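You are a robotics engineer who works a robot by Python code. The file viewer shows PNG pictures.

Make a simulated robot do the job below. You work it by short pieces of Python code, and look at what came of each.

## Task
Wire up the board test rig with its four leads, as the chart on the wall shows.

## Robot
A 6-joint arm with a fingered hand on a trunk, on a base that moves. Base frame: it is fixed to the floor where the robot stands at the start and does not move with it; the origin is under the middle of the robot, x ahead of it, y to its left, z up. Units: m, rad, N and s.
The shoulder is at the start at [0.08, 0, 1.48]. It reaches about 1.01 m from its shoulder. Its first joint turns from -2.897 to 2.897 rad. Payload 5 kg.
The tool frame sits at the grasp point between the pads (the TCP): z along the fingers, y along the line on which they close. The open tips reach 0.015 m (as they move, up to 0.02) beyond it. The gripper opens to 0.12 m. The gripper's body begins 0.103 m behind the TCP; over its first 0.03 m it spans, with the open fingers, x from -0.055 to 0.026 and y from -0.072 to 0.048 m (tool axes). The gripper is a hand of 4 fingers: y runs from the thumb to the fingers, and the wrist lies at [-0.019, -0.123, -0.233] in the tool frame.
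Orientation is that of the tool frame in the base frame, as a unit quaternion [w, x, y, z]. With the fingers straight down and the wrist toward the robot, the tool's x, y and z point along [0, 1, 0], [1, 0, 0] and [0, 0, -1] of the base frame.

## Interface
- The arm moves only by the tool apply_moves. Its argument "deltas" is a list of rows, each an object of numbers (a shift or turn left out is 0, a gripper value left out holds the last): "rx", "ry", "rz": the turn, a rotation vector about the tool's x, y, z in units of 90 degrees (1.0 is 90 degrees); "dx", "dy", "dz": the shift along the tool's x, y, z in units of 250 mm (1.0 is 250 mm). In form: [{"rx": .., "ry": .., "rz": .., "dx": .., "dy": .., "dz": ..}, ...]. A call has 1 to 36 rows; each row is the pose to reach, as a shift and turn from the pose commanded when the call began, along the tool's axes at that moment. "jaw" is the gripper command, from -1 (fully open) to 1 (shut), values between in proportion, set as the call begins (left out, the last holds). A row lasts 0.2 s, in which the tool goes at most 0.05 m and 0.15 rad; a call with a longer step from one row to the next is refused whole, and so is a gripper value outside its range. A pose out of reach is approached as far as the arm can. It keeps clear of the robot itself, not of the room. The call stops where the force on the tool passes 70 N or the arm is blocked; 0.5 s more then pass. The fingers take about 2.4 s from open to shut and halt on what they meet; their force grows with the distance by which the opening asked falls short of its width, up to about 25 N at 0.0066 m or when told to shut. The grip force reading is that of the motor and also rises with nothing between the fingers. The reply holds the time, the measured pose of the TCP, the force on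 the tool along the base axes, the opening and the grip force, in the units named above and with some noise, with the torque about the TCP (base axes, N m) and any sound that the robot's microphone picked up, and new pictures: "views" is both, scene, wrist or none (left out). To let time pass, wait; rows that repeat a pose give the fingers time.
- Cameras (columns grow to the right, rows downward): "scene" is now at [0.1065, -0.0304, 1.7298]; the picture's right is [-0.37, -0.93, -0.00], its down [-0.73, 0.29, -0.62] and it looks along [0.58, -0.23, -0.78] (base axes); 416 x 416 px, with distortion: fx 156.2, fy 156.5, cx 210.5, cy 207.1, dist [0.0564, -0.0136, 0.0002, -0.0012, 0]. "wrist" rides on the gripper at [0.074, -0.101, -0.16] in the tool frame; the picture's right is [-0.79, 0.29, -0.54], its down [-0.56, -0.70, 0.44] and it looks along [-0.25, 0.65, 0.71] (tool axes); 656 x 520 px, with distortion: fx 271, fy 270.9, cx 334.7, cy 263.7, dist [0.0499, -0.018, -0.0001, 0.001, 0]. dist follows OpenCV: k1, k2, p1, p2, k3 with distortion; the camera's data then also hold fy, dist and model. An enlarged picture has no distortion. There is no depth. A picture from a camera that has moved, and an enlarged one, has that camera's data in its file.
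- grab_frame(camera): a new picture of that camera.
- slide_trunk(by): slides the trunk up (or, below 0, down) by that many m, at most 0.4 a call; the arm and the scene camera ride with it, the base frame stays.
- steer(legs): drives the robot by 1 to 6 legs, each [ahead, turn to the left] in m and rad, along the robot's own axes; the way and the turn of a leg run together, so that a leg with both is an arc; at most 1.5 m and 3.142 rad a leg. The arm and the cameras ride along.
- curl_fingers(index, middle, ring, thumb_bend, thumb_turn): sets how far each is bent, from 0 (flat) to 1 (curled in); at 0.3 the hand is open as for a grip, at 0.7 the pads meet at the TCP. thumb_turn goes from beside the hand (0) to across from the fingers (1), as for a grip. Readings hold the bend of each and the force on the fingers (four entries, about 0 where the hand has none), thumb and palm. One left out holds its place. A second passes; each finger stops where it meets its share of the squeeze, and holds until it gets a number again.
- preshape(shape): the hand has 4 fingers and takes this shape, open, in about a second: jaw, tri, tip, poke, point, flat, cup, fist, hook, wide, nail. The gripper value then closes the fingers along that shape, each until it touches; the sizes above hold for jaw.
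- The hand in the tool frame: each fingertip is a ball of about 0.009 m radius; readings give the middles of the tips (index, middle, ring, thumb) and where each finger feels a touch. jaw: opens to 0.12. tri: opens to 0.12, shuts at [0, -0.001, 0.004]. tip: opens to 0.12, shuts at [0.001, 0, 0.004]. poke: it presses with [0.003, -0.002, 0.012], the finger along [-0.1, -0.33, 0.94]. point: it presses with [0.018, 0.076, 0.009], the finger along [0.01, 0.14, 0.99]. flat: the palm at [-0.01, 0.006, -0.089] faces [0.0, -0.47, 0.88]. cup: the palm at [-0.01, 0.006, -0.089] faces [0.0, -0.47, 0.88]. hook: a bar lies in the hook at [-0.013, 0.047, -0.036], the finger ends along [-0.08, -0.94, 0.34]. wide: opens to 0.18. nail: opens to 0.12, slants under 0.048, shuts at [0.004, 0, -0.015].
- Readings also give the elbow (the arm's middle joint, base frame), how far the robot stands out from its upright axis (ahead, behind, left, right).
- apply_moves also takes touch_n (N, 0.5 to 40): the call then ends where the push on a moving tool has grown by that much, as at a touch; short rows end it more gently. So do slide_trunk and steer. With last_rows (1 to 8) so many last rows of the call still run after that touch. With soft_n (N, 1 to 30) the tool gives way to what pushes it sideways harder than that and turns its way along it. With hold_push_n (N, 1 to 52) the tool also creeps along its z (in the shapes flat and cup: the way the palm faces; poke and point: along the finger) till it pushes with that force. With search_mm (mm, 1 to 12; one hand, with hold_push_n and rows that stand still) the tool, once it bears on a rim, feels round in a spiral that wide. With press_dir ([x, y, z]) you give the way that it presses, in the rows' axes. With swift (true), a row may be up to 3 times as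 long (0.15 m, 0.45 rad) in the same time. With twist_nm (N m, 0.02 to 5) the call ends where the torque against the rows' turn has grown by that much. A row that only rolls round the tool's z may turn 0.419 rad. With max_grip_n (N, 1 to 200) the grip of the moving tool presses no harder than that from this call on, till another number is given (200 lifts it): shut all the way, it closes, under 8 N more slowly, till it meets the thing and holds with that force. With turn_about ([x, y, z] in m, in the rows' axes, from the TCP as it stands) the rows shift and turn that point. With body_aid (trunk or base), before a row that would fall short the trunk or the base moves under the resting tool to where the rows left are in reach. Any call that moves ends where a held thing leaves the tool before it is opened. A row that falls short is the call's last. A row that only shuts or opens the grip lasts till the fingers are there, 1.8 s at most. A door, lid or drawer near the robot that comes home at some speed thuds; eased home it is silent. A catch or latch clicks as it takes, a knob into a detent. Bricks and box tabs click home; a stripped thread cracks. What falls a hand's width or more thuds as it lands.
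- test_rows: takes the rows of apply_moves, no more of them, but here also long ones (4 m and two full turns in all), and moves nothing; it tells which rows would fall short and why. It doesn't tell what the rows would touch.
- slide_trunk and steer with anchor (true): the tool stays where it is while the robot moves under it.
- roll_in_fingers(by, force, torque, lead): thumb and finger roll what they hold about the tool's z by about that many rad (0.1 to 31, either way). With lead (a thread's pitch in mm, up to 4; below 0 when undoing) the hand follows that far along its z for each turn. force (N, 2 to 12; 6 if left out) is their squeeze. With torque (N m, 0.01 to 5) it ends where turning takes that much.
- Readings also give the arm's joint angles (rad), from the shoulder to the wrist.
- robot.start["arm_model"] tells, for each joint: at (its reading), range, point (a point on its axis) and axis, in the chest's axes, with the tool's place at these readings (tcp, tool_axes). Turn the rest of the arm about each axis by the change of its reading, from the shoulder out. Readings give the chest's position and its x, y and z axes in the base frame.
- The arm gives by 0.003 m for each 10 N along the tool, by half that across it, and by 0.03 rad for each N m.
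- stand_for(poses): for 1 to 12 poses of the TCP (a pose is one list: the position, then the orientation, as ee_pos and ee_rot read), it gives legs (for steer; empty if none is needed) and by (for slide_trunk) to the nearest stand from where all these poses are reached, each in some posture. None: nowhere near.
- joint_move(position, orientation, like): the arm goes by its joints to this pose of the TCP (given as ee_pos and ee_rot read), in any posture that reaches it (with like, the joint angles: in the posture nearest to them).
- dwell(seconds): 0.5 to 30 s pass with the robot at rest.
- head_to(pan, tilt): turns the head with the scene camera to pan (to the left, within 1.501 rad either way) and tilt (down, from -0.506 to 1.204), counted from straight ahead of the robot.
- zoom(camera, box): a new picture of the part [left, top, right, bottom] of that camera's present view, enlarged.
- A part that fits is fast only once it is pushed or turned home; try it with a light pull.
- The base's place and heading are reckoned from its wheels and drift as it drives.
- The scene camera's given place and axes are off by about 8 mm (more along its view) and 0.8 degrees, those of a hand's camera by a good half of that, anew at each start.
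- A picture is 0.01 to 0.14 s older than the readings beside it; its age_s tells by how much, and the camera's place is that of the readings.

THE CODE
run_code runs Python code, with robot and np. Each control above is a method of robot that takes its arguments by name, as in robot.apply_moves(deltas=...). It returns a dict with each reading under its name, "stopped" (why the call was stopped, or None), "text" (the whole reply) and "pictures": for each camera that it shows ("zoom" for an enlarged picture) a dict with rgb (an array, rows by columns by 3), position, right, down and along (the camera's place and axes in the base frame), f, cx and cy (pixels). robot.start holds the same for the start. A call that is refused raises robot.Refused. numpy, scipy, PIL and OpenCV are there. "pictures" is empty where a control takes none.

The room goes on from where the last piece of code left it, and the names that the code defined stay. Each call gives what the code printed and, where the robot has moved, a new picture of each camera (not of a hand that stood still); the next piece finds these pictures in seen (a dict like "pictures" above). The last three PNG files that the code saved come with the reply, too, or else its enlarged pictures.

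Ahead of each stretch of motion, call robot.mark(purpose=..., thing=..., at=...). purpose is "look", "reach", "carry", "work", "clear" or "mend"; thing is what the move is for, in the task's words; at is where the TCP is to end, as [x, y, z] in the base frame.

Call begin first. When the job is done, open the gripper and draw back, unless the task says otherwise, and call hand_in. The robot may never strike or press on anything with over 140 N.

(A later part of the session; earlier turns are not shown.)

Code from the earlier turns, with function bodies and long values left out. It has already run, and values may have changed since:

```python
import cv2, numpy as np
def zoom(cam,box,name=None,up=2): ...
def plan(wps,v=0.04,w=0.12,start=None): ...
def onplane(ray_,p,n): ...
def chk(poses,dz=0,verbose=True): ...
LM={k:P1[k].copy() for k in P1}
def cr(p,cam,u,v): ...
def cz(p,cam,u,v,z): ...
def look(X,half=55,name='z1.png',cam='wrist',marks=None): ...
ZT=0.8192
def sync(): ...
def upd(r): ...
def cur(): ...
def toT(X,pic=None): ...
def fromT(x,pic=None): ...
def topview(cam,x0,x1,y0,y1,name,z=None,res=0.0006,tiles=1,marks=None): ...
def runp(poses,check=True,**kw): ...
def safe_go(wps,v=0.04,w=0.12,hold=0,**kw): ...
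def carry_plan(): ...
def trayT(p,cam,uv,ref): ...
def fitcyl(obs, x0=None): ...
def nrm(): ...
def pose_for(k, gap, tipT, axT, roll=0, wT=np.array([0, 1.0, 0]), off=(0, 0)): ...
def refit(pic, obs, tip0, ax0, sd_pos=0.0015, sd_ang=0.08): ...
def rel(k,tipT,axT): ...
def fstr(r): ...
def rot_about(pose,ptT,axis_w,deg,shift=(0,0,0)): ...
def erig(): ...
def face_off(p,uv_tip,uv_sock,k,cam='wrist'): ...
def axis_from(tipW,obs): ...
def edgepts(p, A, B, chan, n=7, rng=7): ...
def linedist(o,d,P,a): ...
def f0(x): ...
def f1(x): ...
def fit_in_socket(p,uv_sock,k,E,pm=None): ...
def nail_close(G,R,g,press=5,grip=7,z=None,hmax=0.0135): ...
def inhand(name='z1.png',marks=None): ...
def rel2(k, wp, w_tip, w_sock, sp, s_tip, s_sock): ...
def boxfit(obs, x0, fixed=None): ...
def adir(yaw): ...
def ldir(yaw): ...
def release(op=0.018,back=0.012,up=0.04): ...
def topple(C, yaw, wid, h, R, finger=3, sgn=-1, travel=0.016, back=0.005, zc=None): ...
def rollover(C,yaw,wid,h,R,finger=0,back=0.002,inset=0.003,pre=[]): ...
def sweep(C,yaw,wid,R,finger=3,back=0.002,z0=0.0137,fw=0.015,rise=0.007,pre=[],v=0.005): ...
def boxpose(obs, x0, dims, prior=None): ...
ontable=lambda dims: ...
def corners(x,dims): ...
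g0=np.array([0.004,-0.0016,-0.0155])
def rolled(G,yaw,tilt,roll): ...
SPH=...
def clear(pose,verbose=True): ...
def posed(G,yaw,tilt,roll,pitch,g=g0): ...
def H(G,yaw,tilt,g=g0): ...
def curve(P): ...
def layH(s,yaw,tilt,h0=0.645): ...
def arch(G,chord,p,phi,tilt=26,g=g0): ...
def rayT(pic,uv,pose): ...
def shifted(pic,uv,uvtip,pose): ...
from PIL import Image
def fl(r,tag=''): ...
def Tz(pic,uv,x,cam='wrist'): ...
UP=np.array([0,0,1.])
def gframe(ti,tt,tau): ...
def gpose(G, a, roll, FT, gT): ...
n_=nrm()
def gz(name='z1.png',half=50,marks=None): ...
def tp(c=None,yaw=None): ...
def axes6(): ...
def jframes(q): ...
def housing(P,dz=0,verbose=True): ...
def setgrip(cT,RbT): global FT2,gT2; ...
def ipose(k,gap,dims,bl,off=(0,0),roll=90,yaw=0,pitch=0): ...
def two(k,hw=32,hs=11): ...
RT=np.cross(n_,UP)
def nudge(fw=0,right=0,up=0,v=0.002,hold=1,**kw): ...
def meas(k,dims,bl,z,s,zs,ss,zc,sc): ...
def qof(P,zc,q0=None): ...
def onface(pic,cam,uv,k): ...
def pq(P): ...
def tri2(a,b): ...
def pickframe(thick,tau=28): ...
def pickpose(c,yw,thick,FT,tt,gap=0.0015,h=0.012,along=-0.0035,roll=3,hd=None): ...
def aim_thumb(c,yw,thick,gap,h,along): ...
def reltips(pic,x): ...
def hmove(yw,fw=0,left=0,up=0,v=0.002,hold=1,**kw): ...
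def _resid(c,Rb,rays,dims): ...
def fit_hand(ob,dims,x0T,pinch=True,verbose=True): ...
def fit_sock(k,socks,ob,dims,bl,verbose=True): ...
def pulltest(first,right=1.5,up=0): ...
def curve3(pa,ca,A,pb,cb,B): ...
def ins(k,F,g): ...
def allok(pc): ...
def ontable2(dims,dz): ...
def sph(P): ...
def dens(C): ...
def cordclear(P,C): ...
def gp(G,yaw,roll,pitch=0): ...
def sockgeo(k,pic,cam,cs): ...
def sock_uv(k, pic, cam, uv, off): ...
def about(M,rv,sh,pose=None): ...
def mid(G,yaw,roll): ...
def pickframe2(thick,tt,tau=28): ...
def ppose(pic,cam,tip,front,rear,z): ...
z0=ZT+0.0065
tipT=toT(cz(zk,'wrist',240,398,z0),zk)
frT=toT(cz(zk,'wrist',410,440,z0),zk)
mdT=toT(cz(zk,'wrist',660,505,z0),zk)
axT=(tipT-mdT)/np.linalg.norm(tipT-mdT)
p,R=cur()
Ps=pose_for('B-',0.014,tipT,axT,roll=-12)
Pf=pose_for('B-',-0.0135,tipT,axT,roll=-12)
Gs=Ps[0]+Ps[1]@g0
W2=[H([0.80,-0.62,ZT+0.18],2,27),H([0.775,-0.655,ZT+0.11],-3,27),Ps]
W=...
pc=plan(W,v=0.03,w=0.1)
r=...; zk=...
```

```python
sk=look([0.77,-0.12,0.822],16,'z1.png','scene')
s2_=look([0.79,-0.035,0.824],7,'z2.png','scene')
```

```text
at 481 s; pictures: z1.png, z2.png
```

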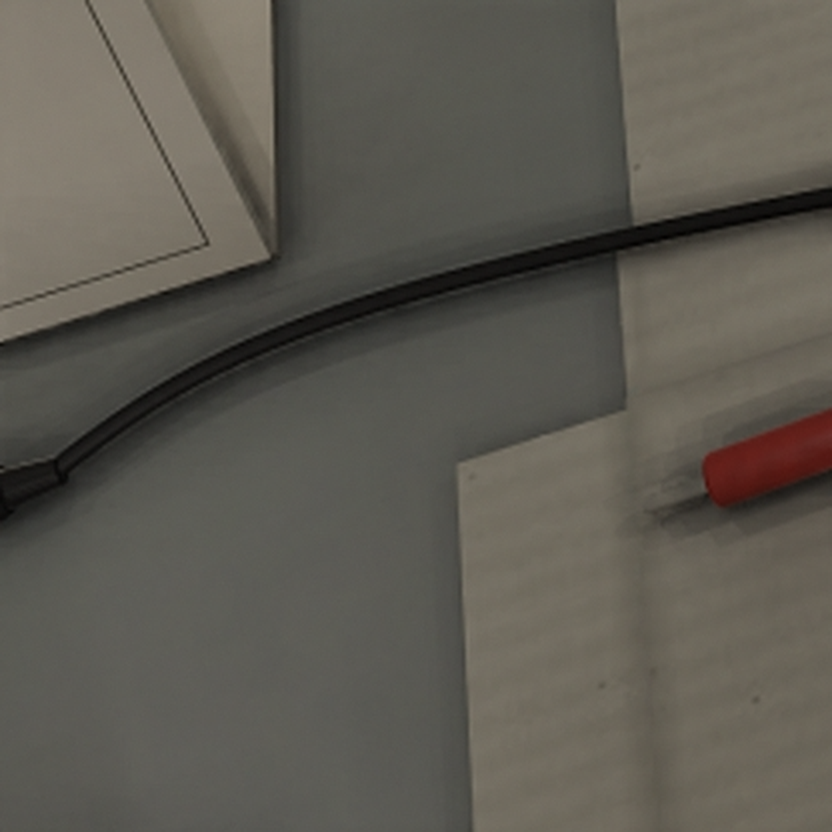

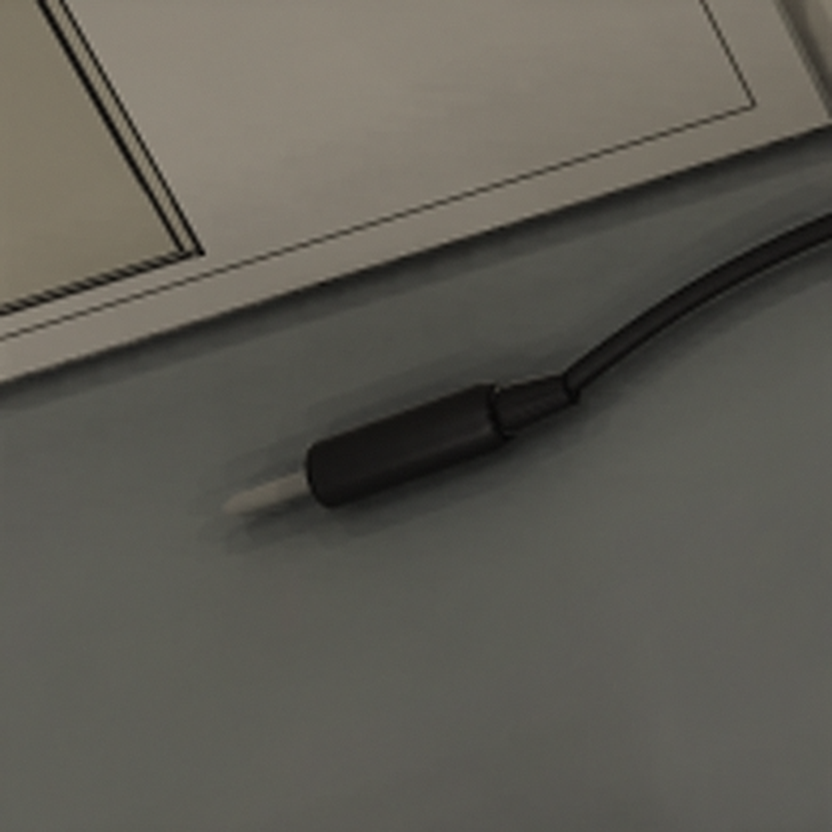

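```python
rearT=frT-axT*0.0265
def inhand_fit(pic,uv_tip,L=0.0395,rear=None,depth=None):
    o,d=cr(pic,'wrist',*uv_tip); oT=toT(o,pic); dT=toT(o+d*0.2,pic)-oT; dT/=np.linalg.norm(dT)
    s=(tipT-oT)@dT if depth is None else depth
    t=oT+dT*s; a=(t-rear)/np.linalg.norm(t-rear); return t,a,s
t_,a_,s_=inhand_fit(zk,(238,339),rear=rearT); print(t_,a_,np.linalg.norm(t_-rearT),np.degrees(np.arccos(a_@axT)))
tipT,axT=t_,a_
Ps=pose_for('B-',0.018,tipT,axT,roll=-12)
W2=[H([0.812,-0.575,ZT+0.165],-4,27),H([0.775,-0.642,ZT+0.10],-2,27),Ps]
pc=plan(W2,v=0.022,w=0.1); chk(pc)
for P in pc: clear(P); print((P[0]+P[1]@tipT).round(3))
if allok(pc):
    r=runp(pc+[pc[-1]]); fl(r,'standoff'); print(r['contact_force'],r.get('touch'),r.get('sound'))
    z=look(LM['B-']-n_*0.025,48,'z1.png','wrist'); s=look(LM['B-']-n_*0.025,12,'z2.png','scene')
```

```text
[ 0.0433 -0.0016  0.0076] [ 0.915  -0.0077  0.4034] 0.04094627887269266 5.68200769942868
n 14 worst 0.0 min [-0.04  0.04  1.87 -0.72 -1.88  1.25] max [ 0.37  0.31  2.08 -0.45 -1.28  1.39] end [ 0.3   0.04  1.87 -0.72 -1.28  1.39]
table iTip 186  box iTip 66 [ 0.878 -0.493  1.012]
table iTip 182  box iTip 61 [ 0.874 -0.513  1.008]
table iTip 176  box iTip 56 [ 0.87  -0.533  1.002]
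table iTip 168  box iTip 49 [ 0.865 -0.552  0.994]
table iTip 160  box tTip 43 [ 0.86  -0.57   0.986]
table iTip 150  box tTip 38 [ 0.854 -0.588  0.976]
table iTip 139  box tIP 35 [ 0.846 -0.603  0.965]
table iTip 126  box tIP 38 [ 0.838 -0.618  0.952]
table iTip 112  box tIP 49 [ 0.83  -0.631  0.938]
table iTip 96  box iTip 51 [ 0.822 -0.641  0.922]
table tIP 76  box iTip 48 [ 0.817 -0.649  0.902]
table tIP 53  box iTip 49 [ 0.812 -0.654  0.882]
table tIP 35  box iTip 52 [ 0.809 -0.657  0.864]
table tIP 27  box iTip 53 [ 0.808 -0.657  0.857]
every row is in reach
standoff nail [0.75, 0.97, 0.99, 0.49, 1.0] 0.002 [[4.9, 9.6, -14.0], [-10.9, -4.2, -63.6], [-32.7, -6.6, -71.9], [2.6, -12.6, -16.7]] [2.5, 0.1, 0.0, 0.0, 2.1, 0.1] 3.2
[0.2, -0.8, 0.0] [[0.0083, 0.0037, -0.0069], None, None, [0.0082, -0.006, -0.0081]] None
at 484 s; pictures: scene, wrist, z1.png, z2.png
```

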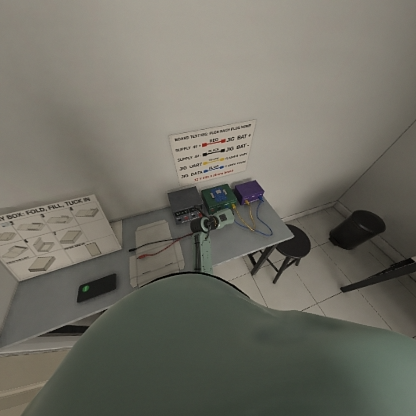

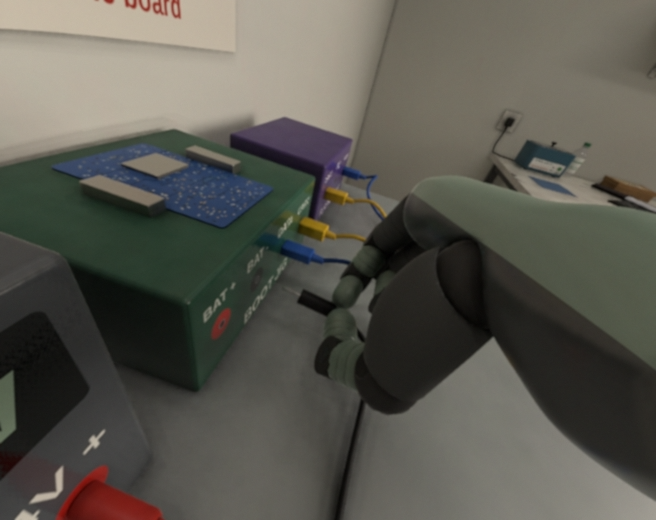

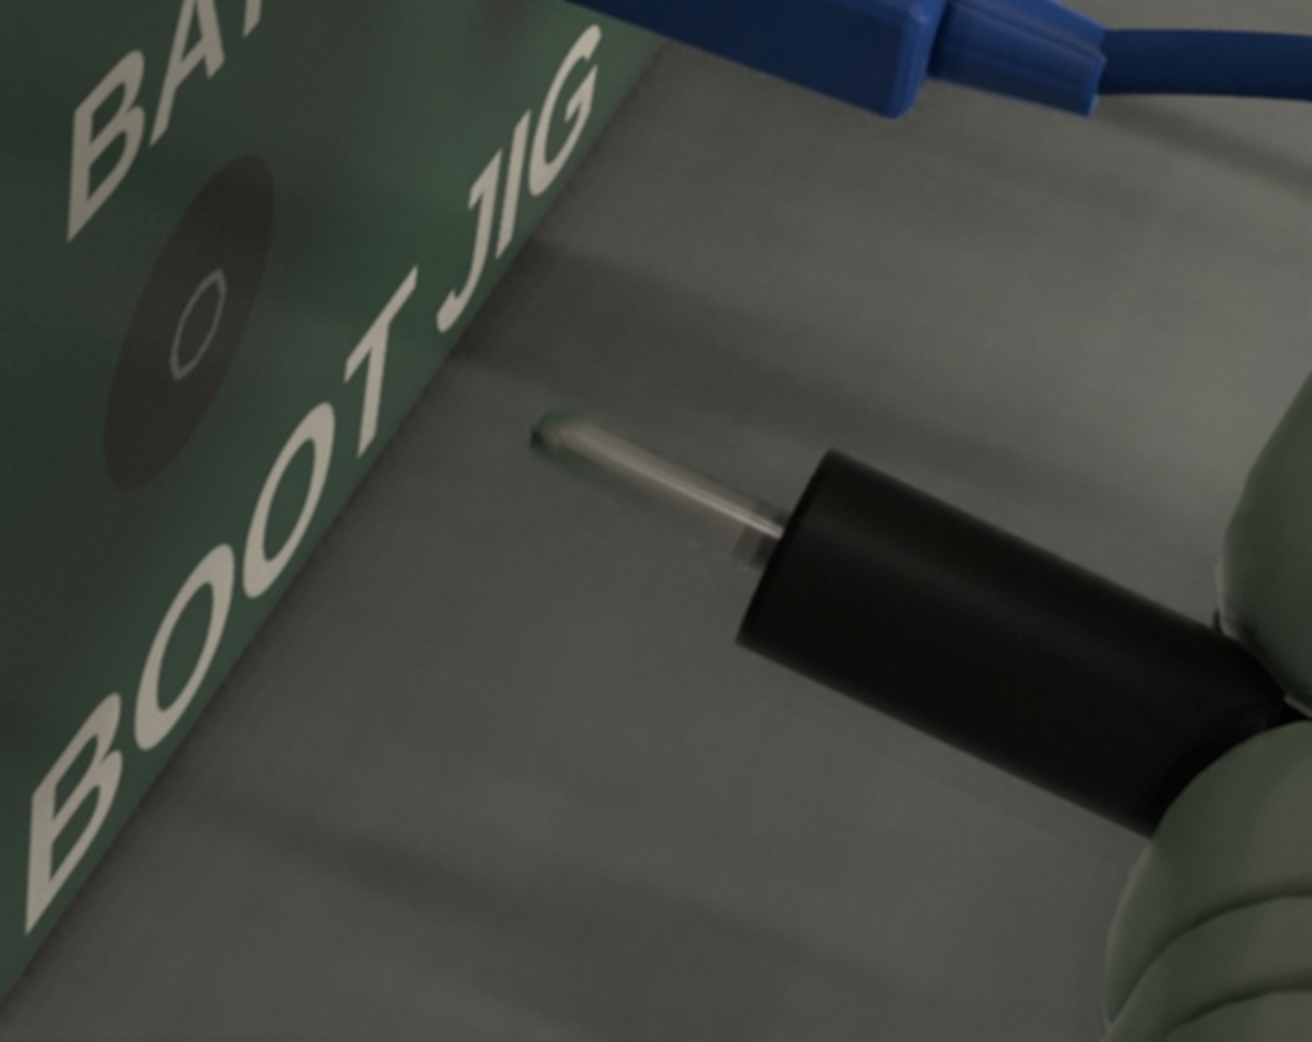

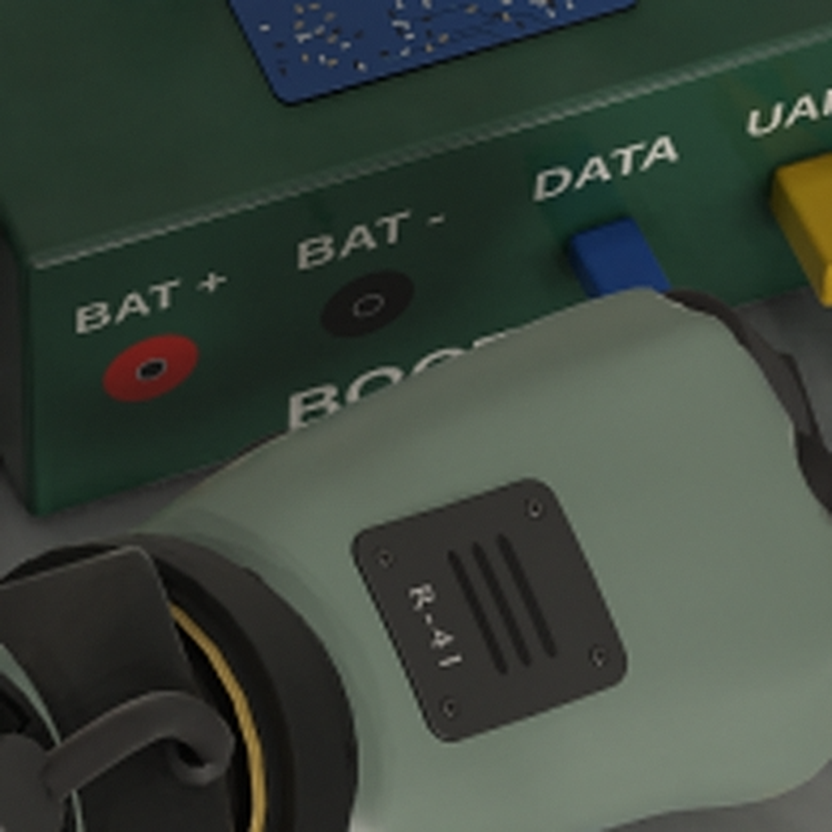

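```python
from scipy.ndimage import map_coordinates
def edge_pts(pic,A,B,n=40,hw=7,chan=None):
    # A,B in 2x pixels: approximate edge; returns subpixel edge points (2x pixels)
    I=pic['rgb'].astype(float); I=(I/255)**2.2; I=I.mean(2) if chan is None else I@np.array(chan)
    A=(np.array(A,float)+.5)/2-.5; B=(np.array(B,float)+.5)/2-.5; d=(B-A)/np.linalg.norm(B-A); nn=np.array([-d[1],d[0]])
    out=[]; t=np.linspace(-hw,hw,8*hw+1)
    for u in np.linspace(0,1,n):
        c=A+(B-A)*u; v=np.mean([map_coordinates(I,(c[None]+d*o+t[:,None]*nn).T[::-1],order=1) for o in (-1,0,1)],0)
        g=np.abs(np.gradient(v)); k=np.argmax(g[6:-6])+6; lo=max(0,k-10); hi=min(len(t),k+11)
        w=g[lo:hi]**2; out.append((c+nn*(t[lo:hi]@w/w.sum()))*2+.5)
    return np.array(out)
def cyl_fit(pic,E1,E2,x0,a0,r=0.00545):
    # returns axis point, direction in tool frame for radius r
    pl=[]
    for E in (E1,E2):
        D=[]
        for uv in E:
            o,d=cr(pic,'wrist',*uv); oT=toT(o,pic); dT=toT(o+d*0.2,pic)-oT; D.append(dT/np.linalg.norm(dT))
        D=np.array(D); nrm_=np.linalg.svd(D)[2][-1]
        res=D@nrm_; keep=np.abs(res)<2*res.std()+1e-9; nrm_=np.linalg.svd(D[keep])[2][-1]
        if nrm_@(x0-oT)<0: nrm_=-nrm_
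        pl.append(nrm_); print('edge rms um',(D[keep]@nrm_).std()*0.19e6)
    a=np.cross(*pl); a/=np.linalg.norm(a); a*=np.sign(a@a0)
    X=np.linalg.solve(np.array([pl[0],pl[1],a]),np.array([r+pl[0]@oT,r+pl[1]@oT,a@x0]))
    return X,a,oT
E1=edge_pts(z,(850,457),(1190,612)); E2=edge_pts(z,(755,651),(1135,829))
for rr in (0.0054,0.00545,0.0055):
    X,a,oT=cyl_fit(z,E1,E2,rearT,axT,rr); print(rr,X.round(4),a.round(3),rearT.round(4),'along ray %.1f'%((X-rearT)@((rearT-oT)/np.linalg.norm(rearT-oT))*1e3))
E1=edge_pts(zk,(465,346),(680,425)); E2=edge_pts(zk,(410,478),(650,572))
Xk,ak,oT=cyl_fit(zk,E1,E2,rearT,axT); print(Xk.round(4),ak.round(3))
print(axT, cur()[1]@a)
```

```text
edge rms um 5.084113273320637
edge rms um 6.152801954608814
0.0054 [ 0.0054 -0.0016 -0.0075] [0.959 0.022 0.284] [ 0.0058 -0.0013 -0.009 ] along ray 1.1
edge rms um 5.084113273320637
edge rms um 6.152801954608814
0.00545 [ 0.0049 -0.0007 -0.0061] [0.959 0.022 0.284] [ 0.0058 -0.0013 -0.009 ] along ray 2.9
edge rms um 5.084113273320637
edge rms um 6.152801954608814
0.0055 [ 0.0045  0.0003 -0.0047] [0.959 0.022 0.284] [ 0.0058 -0.0013 -0.009 ] along ray 4.6
edge rms um 23.636398500377453
edge rms um 8.326363053964732
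[ 0.0043  0.001  -0.0044] [ 0.942 -0.03   0.334]
[ 0.915  -0.0077  0.4034] [ 0.9889 -0.0616  0.1351]
at 484 s; pictures: none, as the robot has not moved
```

```python
def tip_from(pic,uv,X,a):
    o,d=cr(pic,'wrist',*uv); oT=toT(o,pic); dT=toT(o+d*0.2,pic)-oT; dT/=np.linalg.norm(dT)
    Q,e=tri2((oT,dT),(X,a)); return X+a*((Q-X)@a),e[0]*2
def sock_shift(k,pic,uv):
    c,d=cr(pic,'wrist',*uv); e=LM[k]-c; return e-d*(e@d),d
E1=edge_pts(z,(850,457),(1190,612)); E2=edge_pts(z,(755,651),(1135,829))
sh,dray=sock_shift('B-',z,(198,324)); print('shift',sh*1e3,'ray',dray@n_,dray@RT,dray[2])
for rr in (0.0054,0.00542,0.00545):
    X,a,oT=cyl_fit(z,E1,E2,rearT,axT,rr)
    t,e=tip_from(z,(531,431),X,a); fr,e2=tip_from(z,(782.5,545),X,a)
    d=fromT(t,z)+sh-LM['B-']; print(rr,t.round(4),'miss %.2f'%(e*1e3),'pin %.1f'%(np.linalg.norm(t-fr)*1e3),'gap %.1f right %.1f up %.1f'%(-d@n_*1e3,d@RT*1e3,d[2]*1e3))
# size of the socket disc and spacing to BAT+/DATA as a check on the range
zz_=zoom('wrist',[195,225,325,345],'z1.png')
def onp(uv,pic=z): 
    o,d=cr(pic,'wrist',*uv); X=onplane((o+sh,d),LM['B-'],n_); return (X-LM['B-'])@RT*1e3,(X-LM['B-'])[2]*1e3
print([np.round(onp(u),1) for u in [(252,155),(128,491),(273,200),(105,445),(220,269),(177,380)]])
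```

```text
shift [-0.3644  0.9909 -1.1354] ray 0.2986343062777384 0.6686666069533871 -0.6809570616855799
edge rms um 5.084113273320637
edge rms um 6.152801954608814
0.0054 [ 0.0444 -0.0007  0.004 ] miss 0.23 pin 13.8 gap 18.4 right -0.7 up 1.9
edge rms um 5.084113273320637
edge rms um 6.152801954608814
0.00542 [ 0.0443 -0.0003  0.0046] miss 0.24 pin 13.8 gap 18.2 right -0.2 up 1.4
edge rms um 5.084113273320637
edge rms um 6.152801954608814
0.00545 [0.0441 0.0002 0.0055] miss 0.24 pin 13.9 gap 18.0 right 0.6 up 0.7
[array([4.8, 7.8]), array([-6.7, -6.1]), array([7.9, 2.4]), array([-9.5, -0.3]), array([2.1, 2.1]), array([-2. , -2.3])]
at 484 s; pictures: z1.png
```

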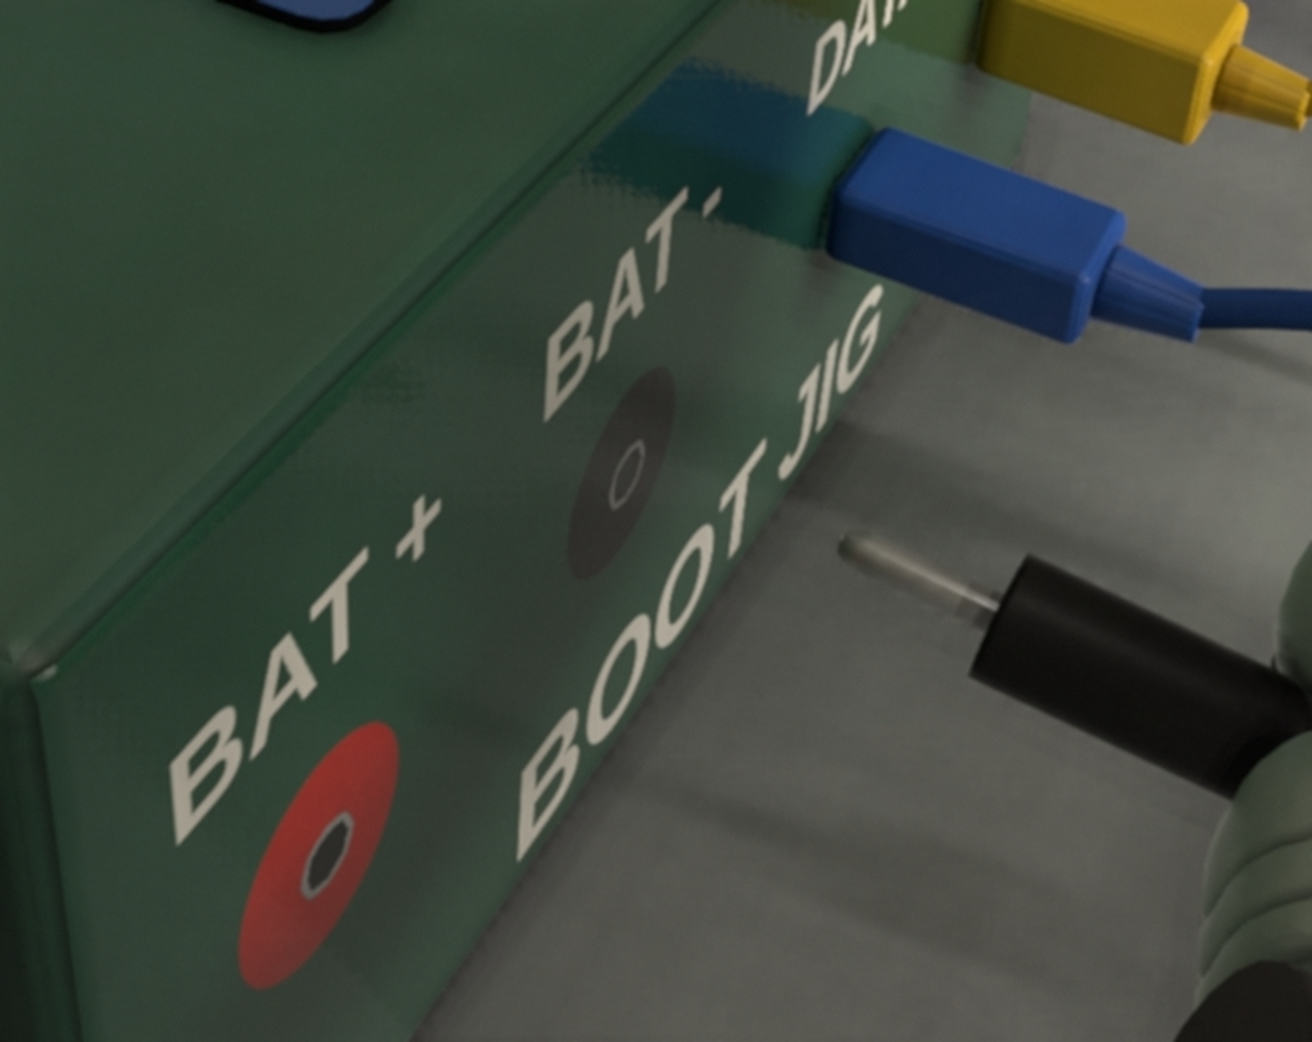

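```python
def pnp_shift(pic,obs):
    A=np.zeros((3,3)); y=np.zeros(3)
    for k,uv in obs:
        c,d=cr(pic,'wrist',*uv); M=np.eye(3)-np.outer(d,d); A+=M; y+=M@(LM[k]-c)
    return np.linalg.solve(A,y)
sh2=pnp_shift(zz_,[('B+',(327,855)),('B-',(627,473))]); print(sh2*1e3,'along ray',sh2@dray*1e3, np.linalg.norm(LM['B+']-LM['B-']))
X,a,oT=cyl_fit(z,E1,E2,rearT,axT,0.00542); t,e=tip_from(z,(531,431),X,a)
d=fromT(t,z)+sh-LM['B-']
tipT,axT=t,a
p,R=cur()
tgt=-n_*0.003
mv=tgt-d; print(mv*1e3)
```

```text
[-0.4563  1.6741 -0.5375] along ray -0.8997079129483755 0.042168136935255465
edge rms um 5.084113273320637
edge rms um 6.152801954608814
[15.1642 -1.1531 -1.4366]
at 484 s; pictures: none, as the robot has not moved
```

```python
mv2=mv+dray*0.0004
robot.mark(purpose='work',thing='push black plug into JIG BAT-',at=[float(v) for v in p+mv2+n_*0.0165+UP*0.005])
r=safe_go([(p+mv2,R)],v=0.005,hold=1); fl(r,'pre'); print(r['contact_force'],r.get('touch'))
z=look(LM['B-']-n_*0.016,40,'z1.png','wrist'); s=look(LM['B-']-n_*0.005,10,'z2.png','scene')
z2_=look(LM['B-']-n_*0.003,16,'z3.png','wrist')
```

```text
pre nail [0.75, 0.97, 0.99, 0.49, 1.0] 0.002 [[4.9, 9.6, -14.0], [-10.9, -4.2, -63.6], [-32.7, -6.6, -71.9], [2.6, -12.6, -16.7]] [2.5, 0.0, 0.0, 0.0, 2.3, 0.1] 3.2
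[0.4, -0.7, 0.1] [[0.0083, 0.0038, -0.0072], None, None, [0.0078, -0.0059, -0.0073]]
at 485 s; pictures: scene, wrist, z1.png, z2.png, z3.png
```

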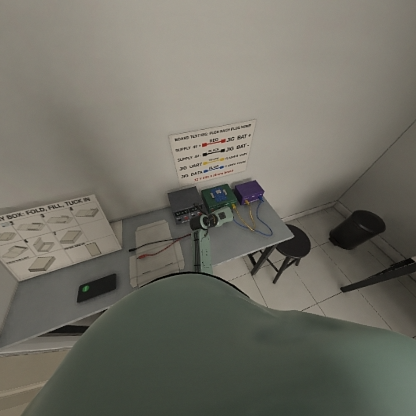

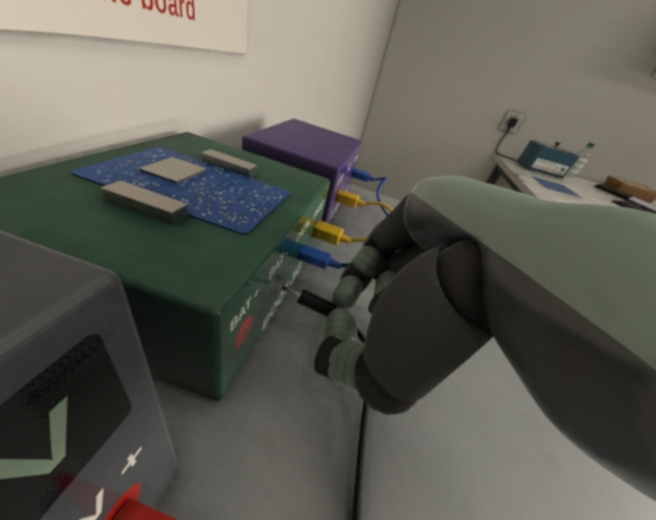

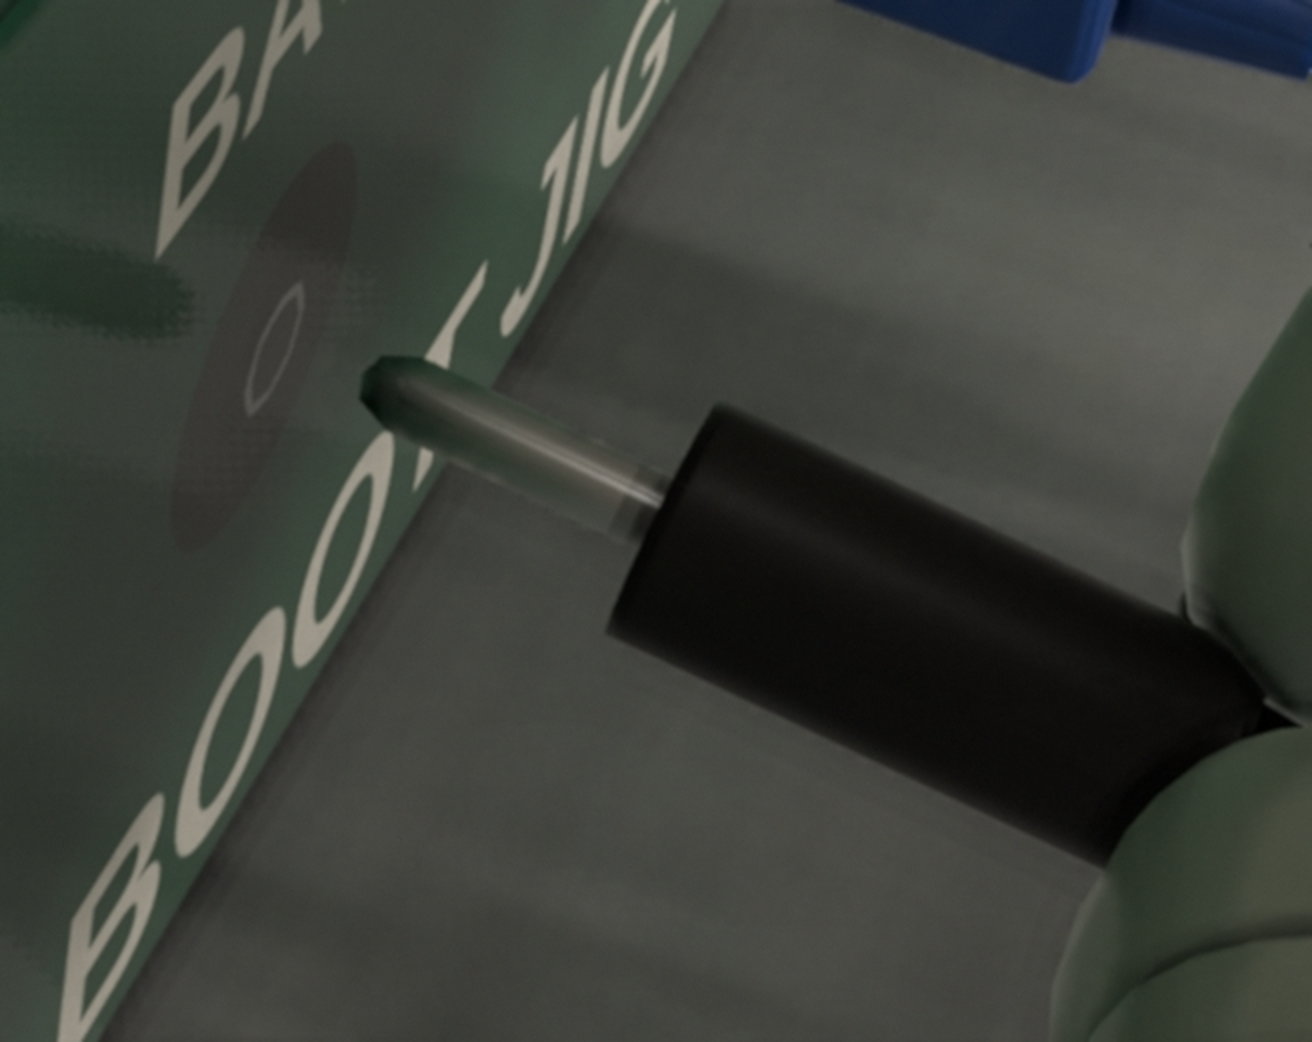

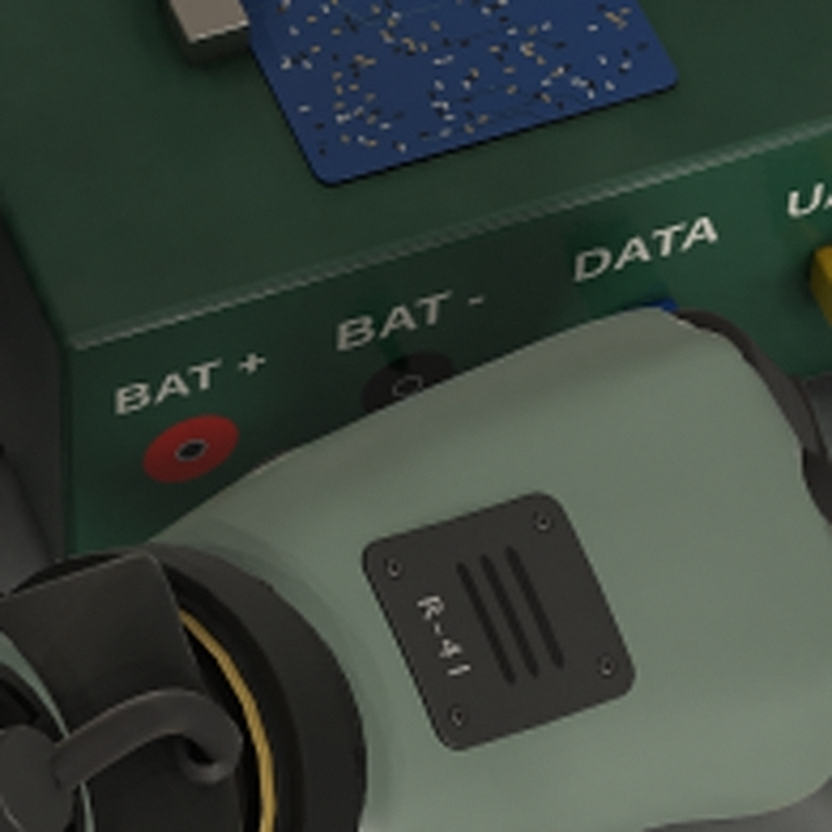

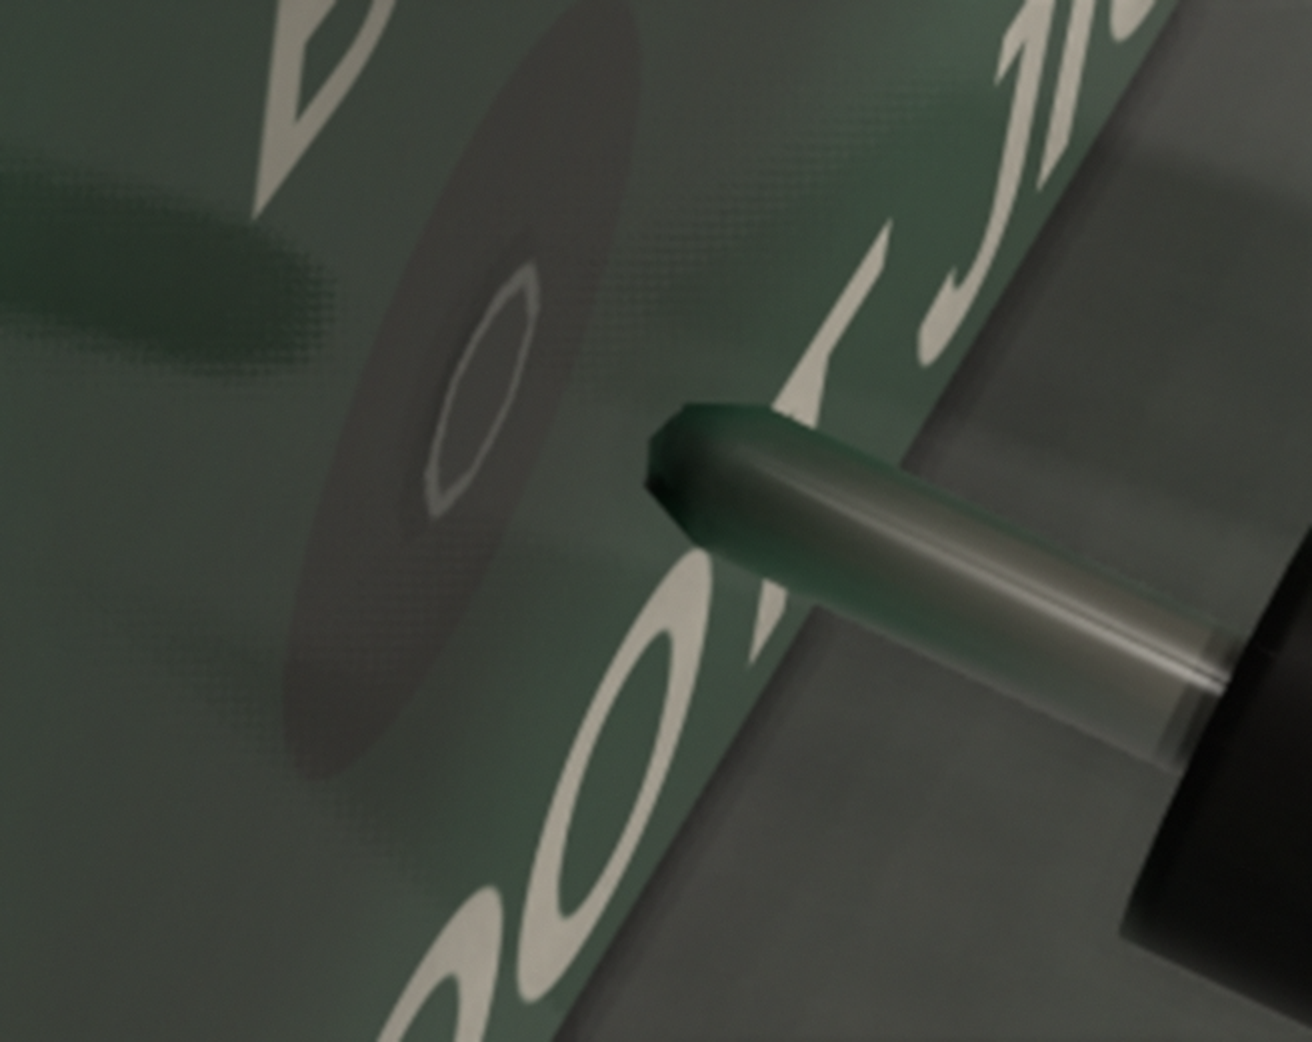

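```python
p,R=cur()
robot.mark(purpose='look',thing='black plug tip at JIG BAT-',at=[float(v) for v in p])
r=upd(robot.slide_trunk(by=0.12,anchor=True)); fl(r,'trunk'); print(r['stopped'],r['contact_force'],r['chest position'],(cur()[0]-p)*1e3,r['joint angles'])
z=look(LM['B-']-n_*0.016,40,'z1.png','wrist'); s=look(LM['B-']-n_*0.005,6,'z2.png','scene')
```

```text
trunk nail [0.75, 0.97, 0.99, 0.49, 1.0] 0.0019 [[5.5, 8.8, -13.8], [-10.9, -4.2, -63.6], [-32.7, -6.6, -71.9], [2.6, -12.6, -16.7]] [1.9, 0.1, 0.0, 0.1, 2.1, 0.0] 2.9
None [-0.5, 0.4, -0.6] [0.221, -0.3583, 1.4695] [ 1.368   1.0607 -1.4941] [0.297, 0.059, 0.0, 1.485, -0.836, -1.023, 1.674]
at 488 s; pictures: scene, wrist, z1.png, z2.png
```

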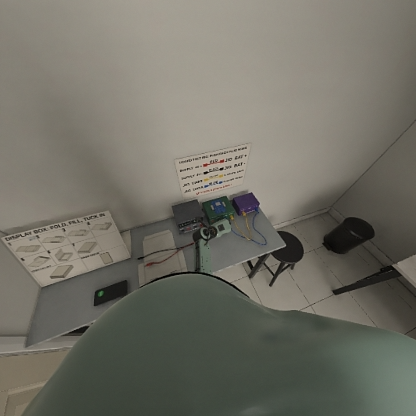

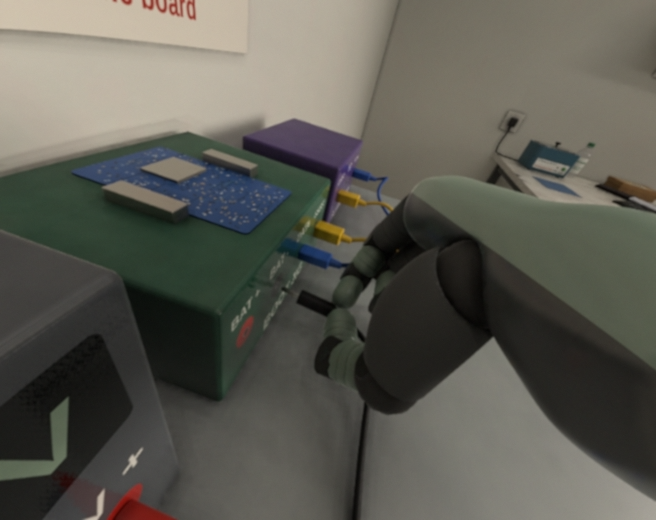

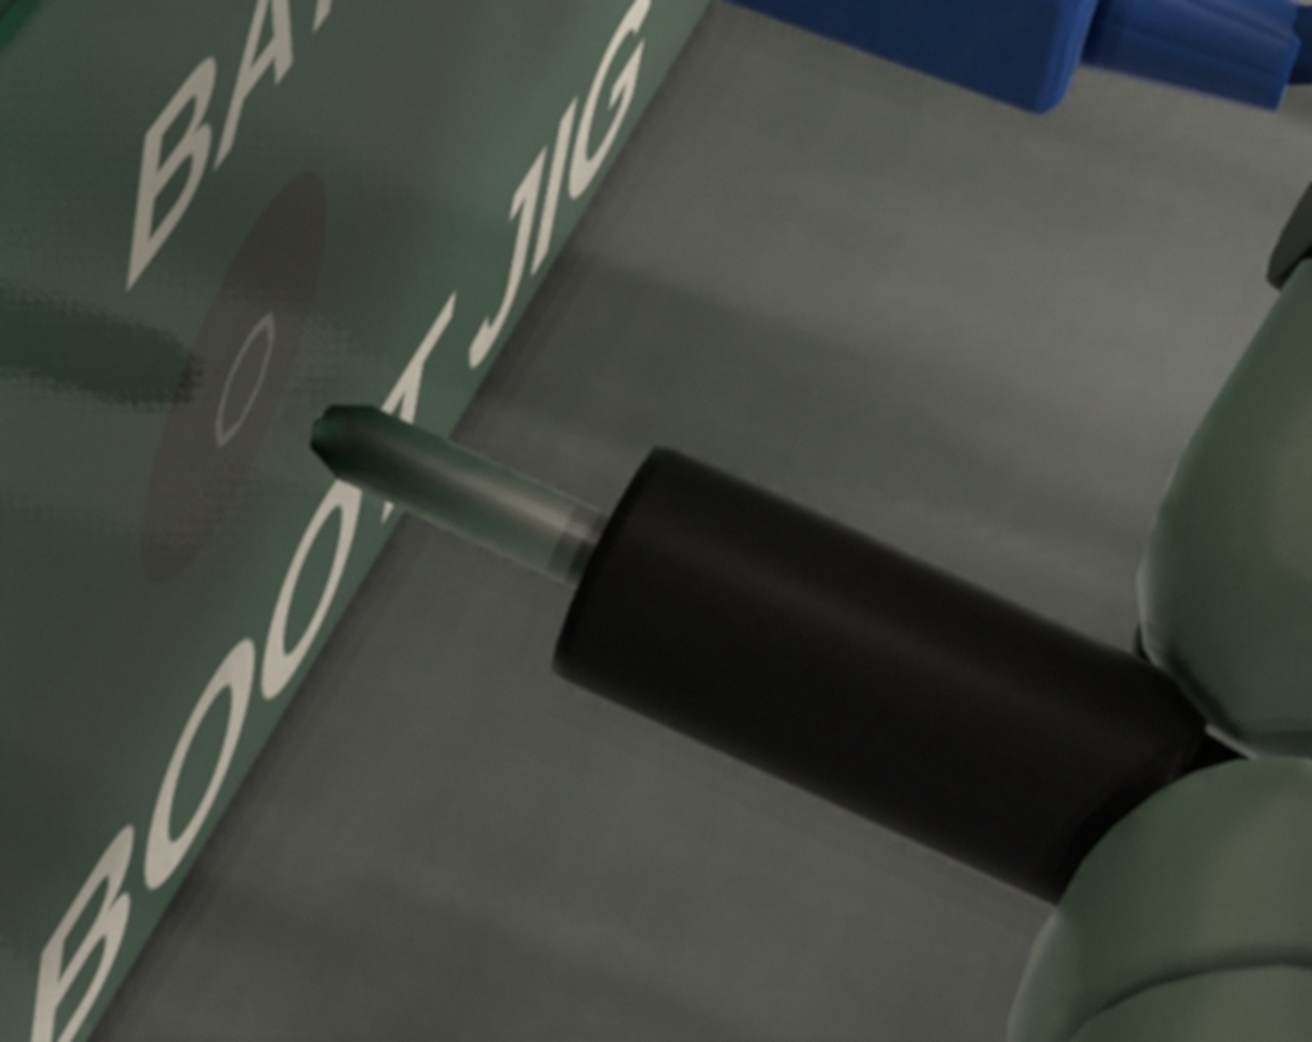

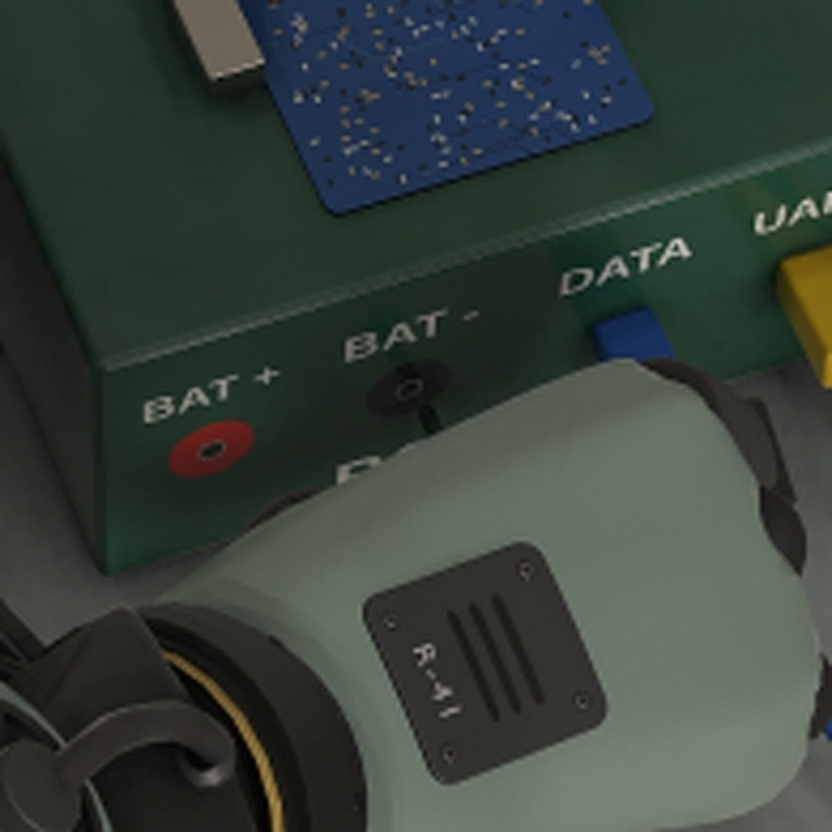

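```python
def crop(pic,uv,hw=30,name='z3.png',gain=2.2,k=16,frames=None):
    u,v=[int(round(x/2)) for x in uv]; I=pic['rgb'].astype(float) if frames is None else np.mean([f_['rgb'].astype(float) for f_ in frames],0)
    c=np.clip(I[v-hw:v+hw,u-hw:u+hw]*gain,0,255).astype(np.uint8)
    Image.fromarray(c).resize((2*hw*k,2*hw*k),Image.BICUBIC).save(name)
    return lambda x,y:((u-hw+(x+.5)/k-.5)*2+.5,(v-hw+(y+.5)/k-.5)*2+.5)
cm=crop(s,(414,398),hw=28,gain=2.6)
print(cm(448,448))
```

```text
(413.5625, 397.5625)
at 488 s; pictures: z3.png
```

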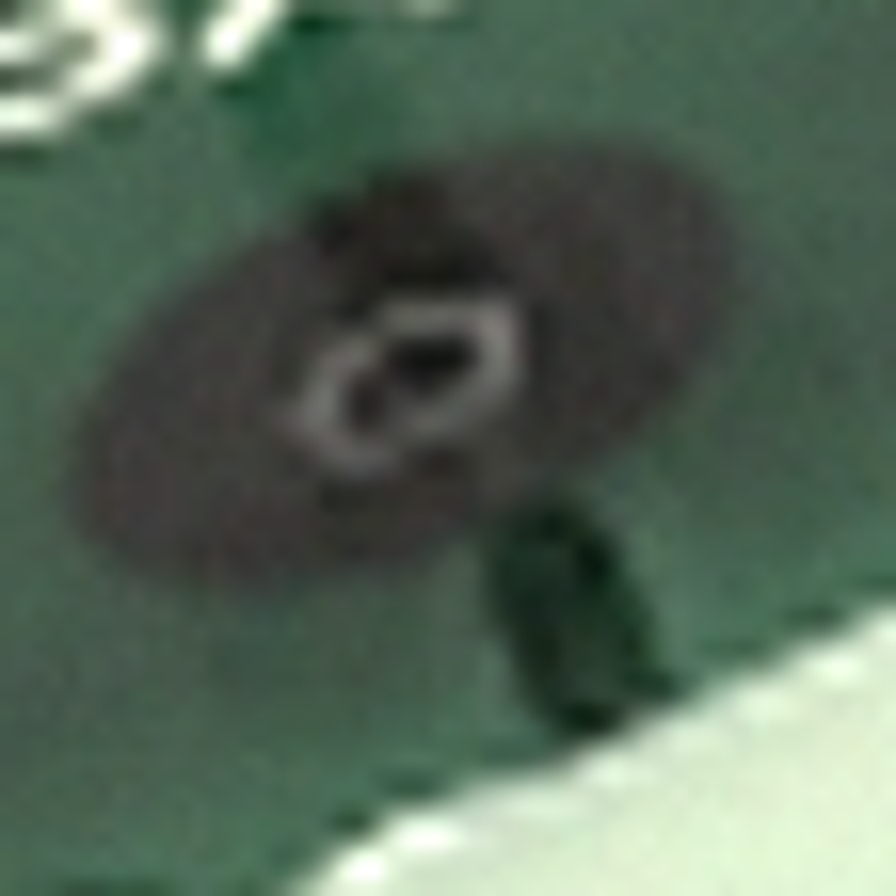

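```python
d=rel2('B-',z,(312,429),(246,380),s,cm(534,513),cm(410,382))
E1=edge_pts(z,(680,452),(1080,631)); E2=edge_pts(z,(575,680),(1035,893))
X,a,oT=cyl_fit(z,E1,E2,rearT,axT,0.00542); t,e=tip_from(z,(312,429),X,a)
sh,dray=sock_shift('B-',z,(246,380)); dm=fromT(t,z)+sh-LM['B-']; print(X.round(4),a.round(3),t.round(4),'mono: gap %.1f right %.1f up %.1f'%(-dm@n_*1e3,dm@RT*1e3,dm[2]*1e3))
aw=cur()[1]@a; print('pitch',np.degrees(np.arcsin(aw[2])),'yaw right',np.degrees(np.arcsin(aw@RT)))
```

```text
two cameras: gap 2.3 left -2.6 up -4.0 [0.0, 0.0]
edge rms um 23.01902914987655
edge rms um 8.113250595818375
[ 0.0047 -0.0011 -0.0064] [0.921 0.071 0.382] [0.0433 0.0019 0.0096] mono: gap 1.9 right 4.2 up -5.4
pitch 2.551370392730563 yaw right 3.919406578511772
at 488 s; pictures: none, as the robot has not moved
```

```python
tipT=toT(LM['B-']+d-sh,z); axT=tipT-np.array([0.0052,-0.0013,-0.0075]); print(np.linalg.norm(axT)); axT/=np.linalg.norm(axT)
p,R=cur(); aw=R@axT; print('pitch',np.degrees(np.arcsin(aw[2])),'yaw right',np.degrees(np.arcsin(aw@RT)))
robot.mark(purpose='work',thing='push black plug into JIG BAT-',at=[float(v) for v in p+n_*0.016+UP*0.005])
lat=d-n_*(d@n_)
P=about(p+R@tipT,UP*np.radians(1.5),-lat-n_*0.0005)
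r=safe_go([P],v=0.002,w=0.02,hold=1); fl(r,'pre'); print(r['contact_force'],r.get('touch'))
z=look(LM['B-']-n_*0.016,40,'z1.png','wrist'); s=look(LM['B-']-n_*0.005,6,'z2.png','scene'); cm=crop(s,(414,398),hw=28,gain=2.6)
```

```text
0.04138263902814967
pitch 2.877352102310635 yaw right 2.3301723104652
pre nail [0.75, 0.97, 0.99, 0.49, 1.0] 0.0019 [[5.5, 8.8, -13.8], [-10.9, -4.2, -63.6], [-32.7, -6.6, -71.9], [2.6, -12.6, -16.7]] [2.0, 0.0, 0.1, 0.0, 2.0, 0.0] 2.7
[0.0, -0.2, -1.3] [[0.008, 0.0045, -0.0071], None, None, [0.0078, -0.0059, -0.0077]]
at 489 s; pictures: scene, wrist, z1.png, z2.png, z3.png
```

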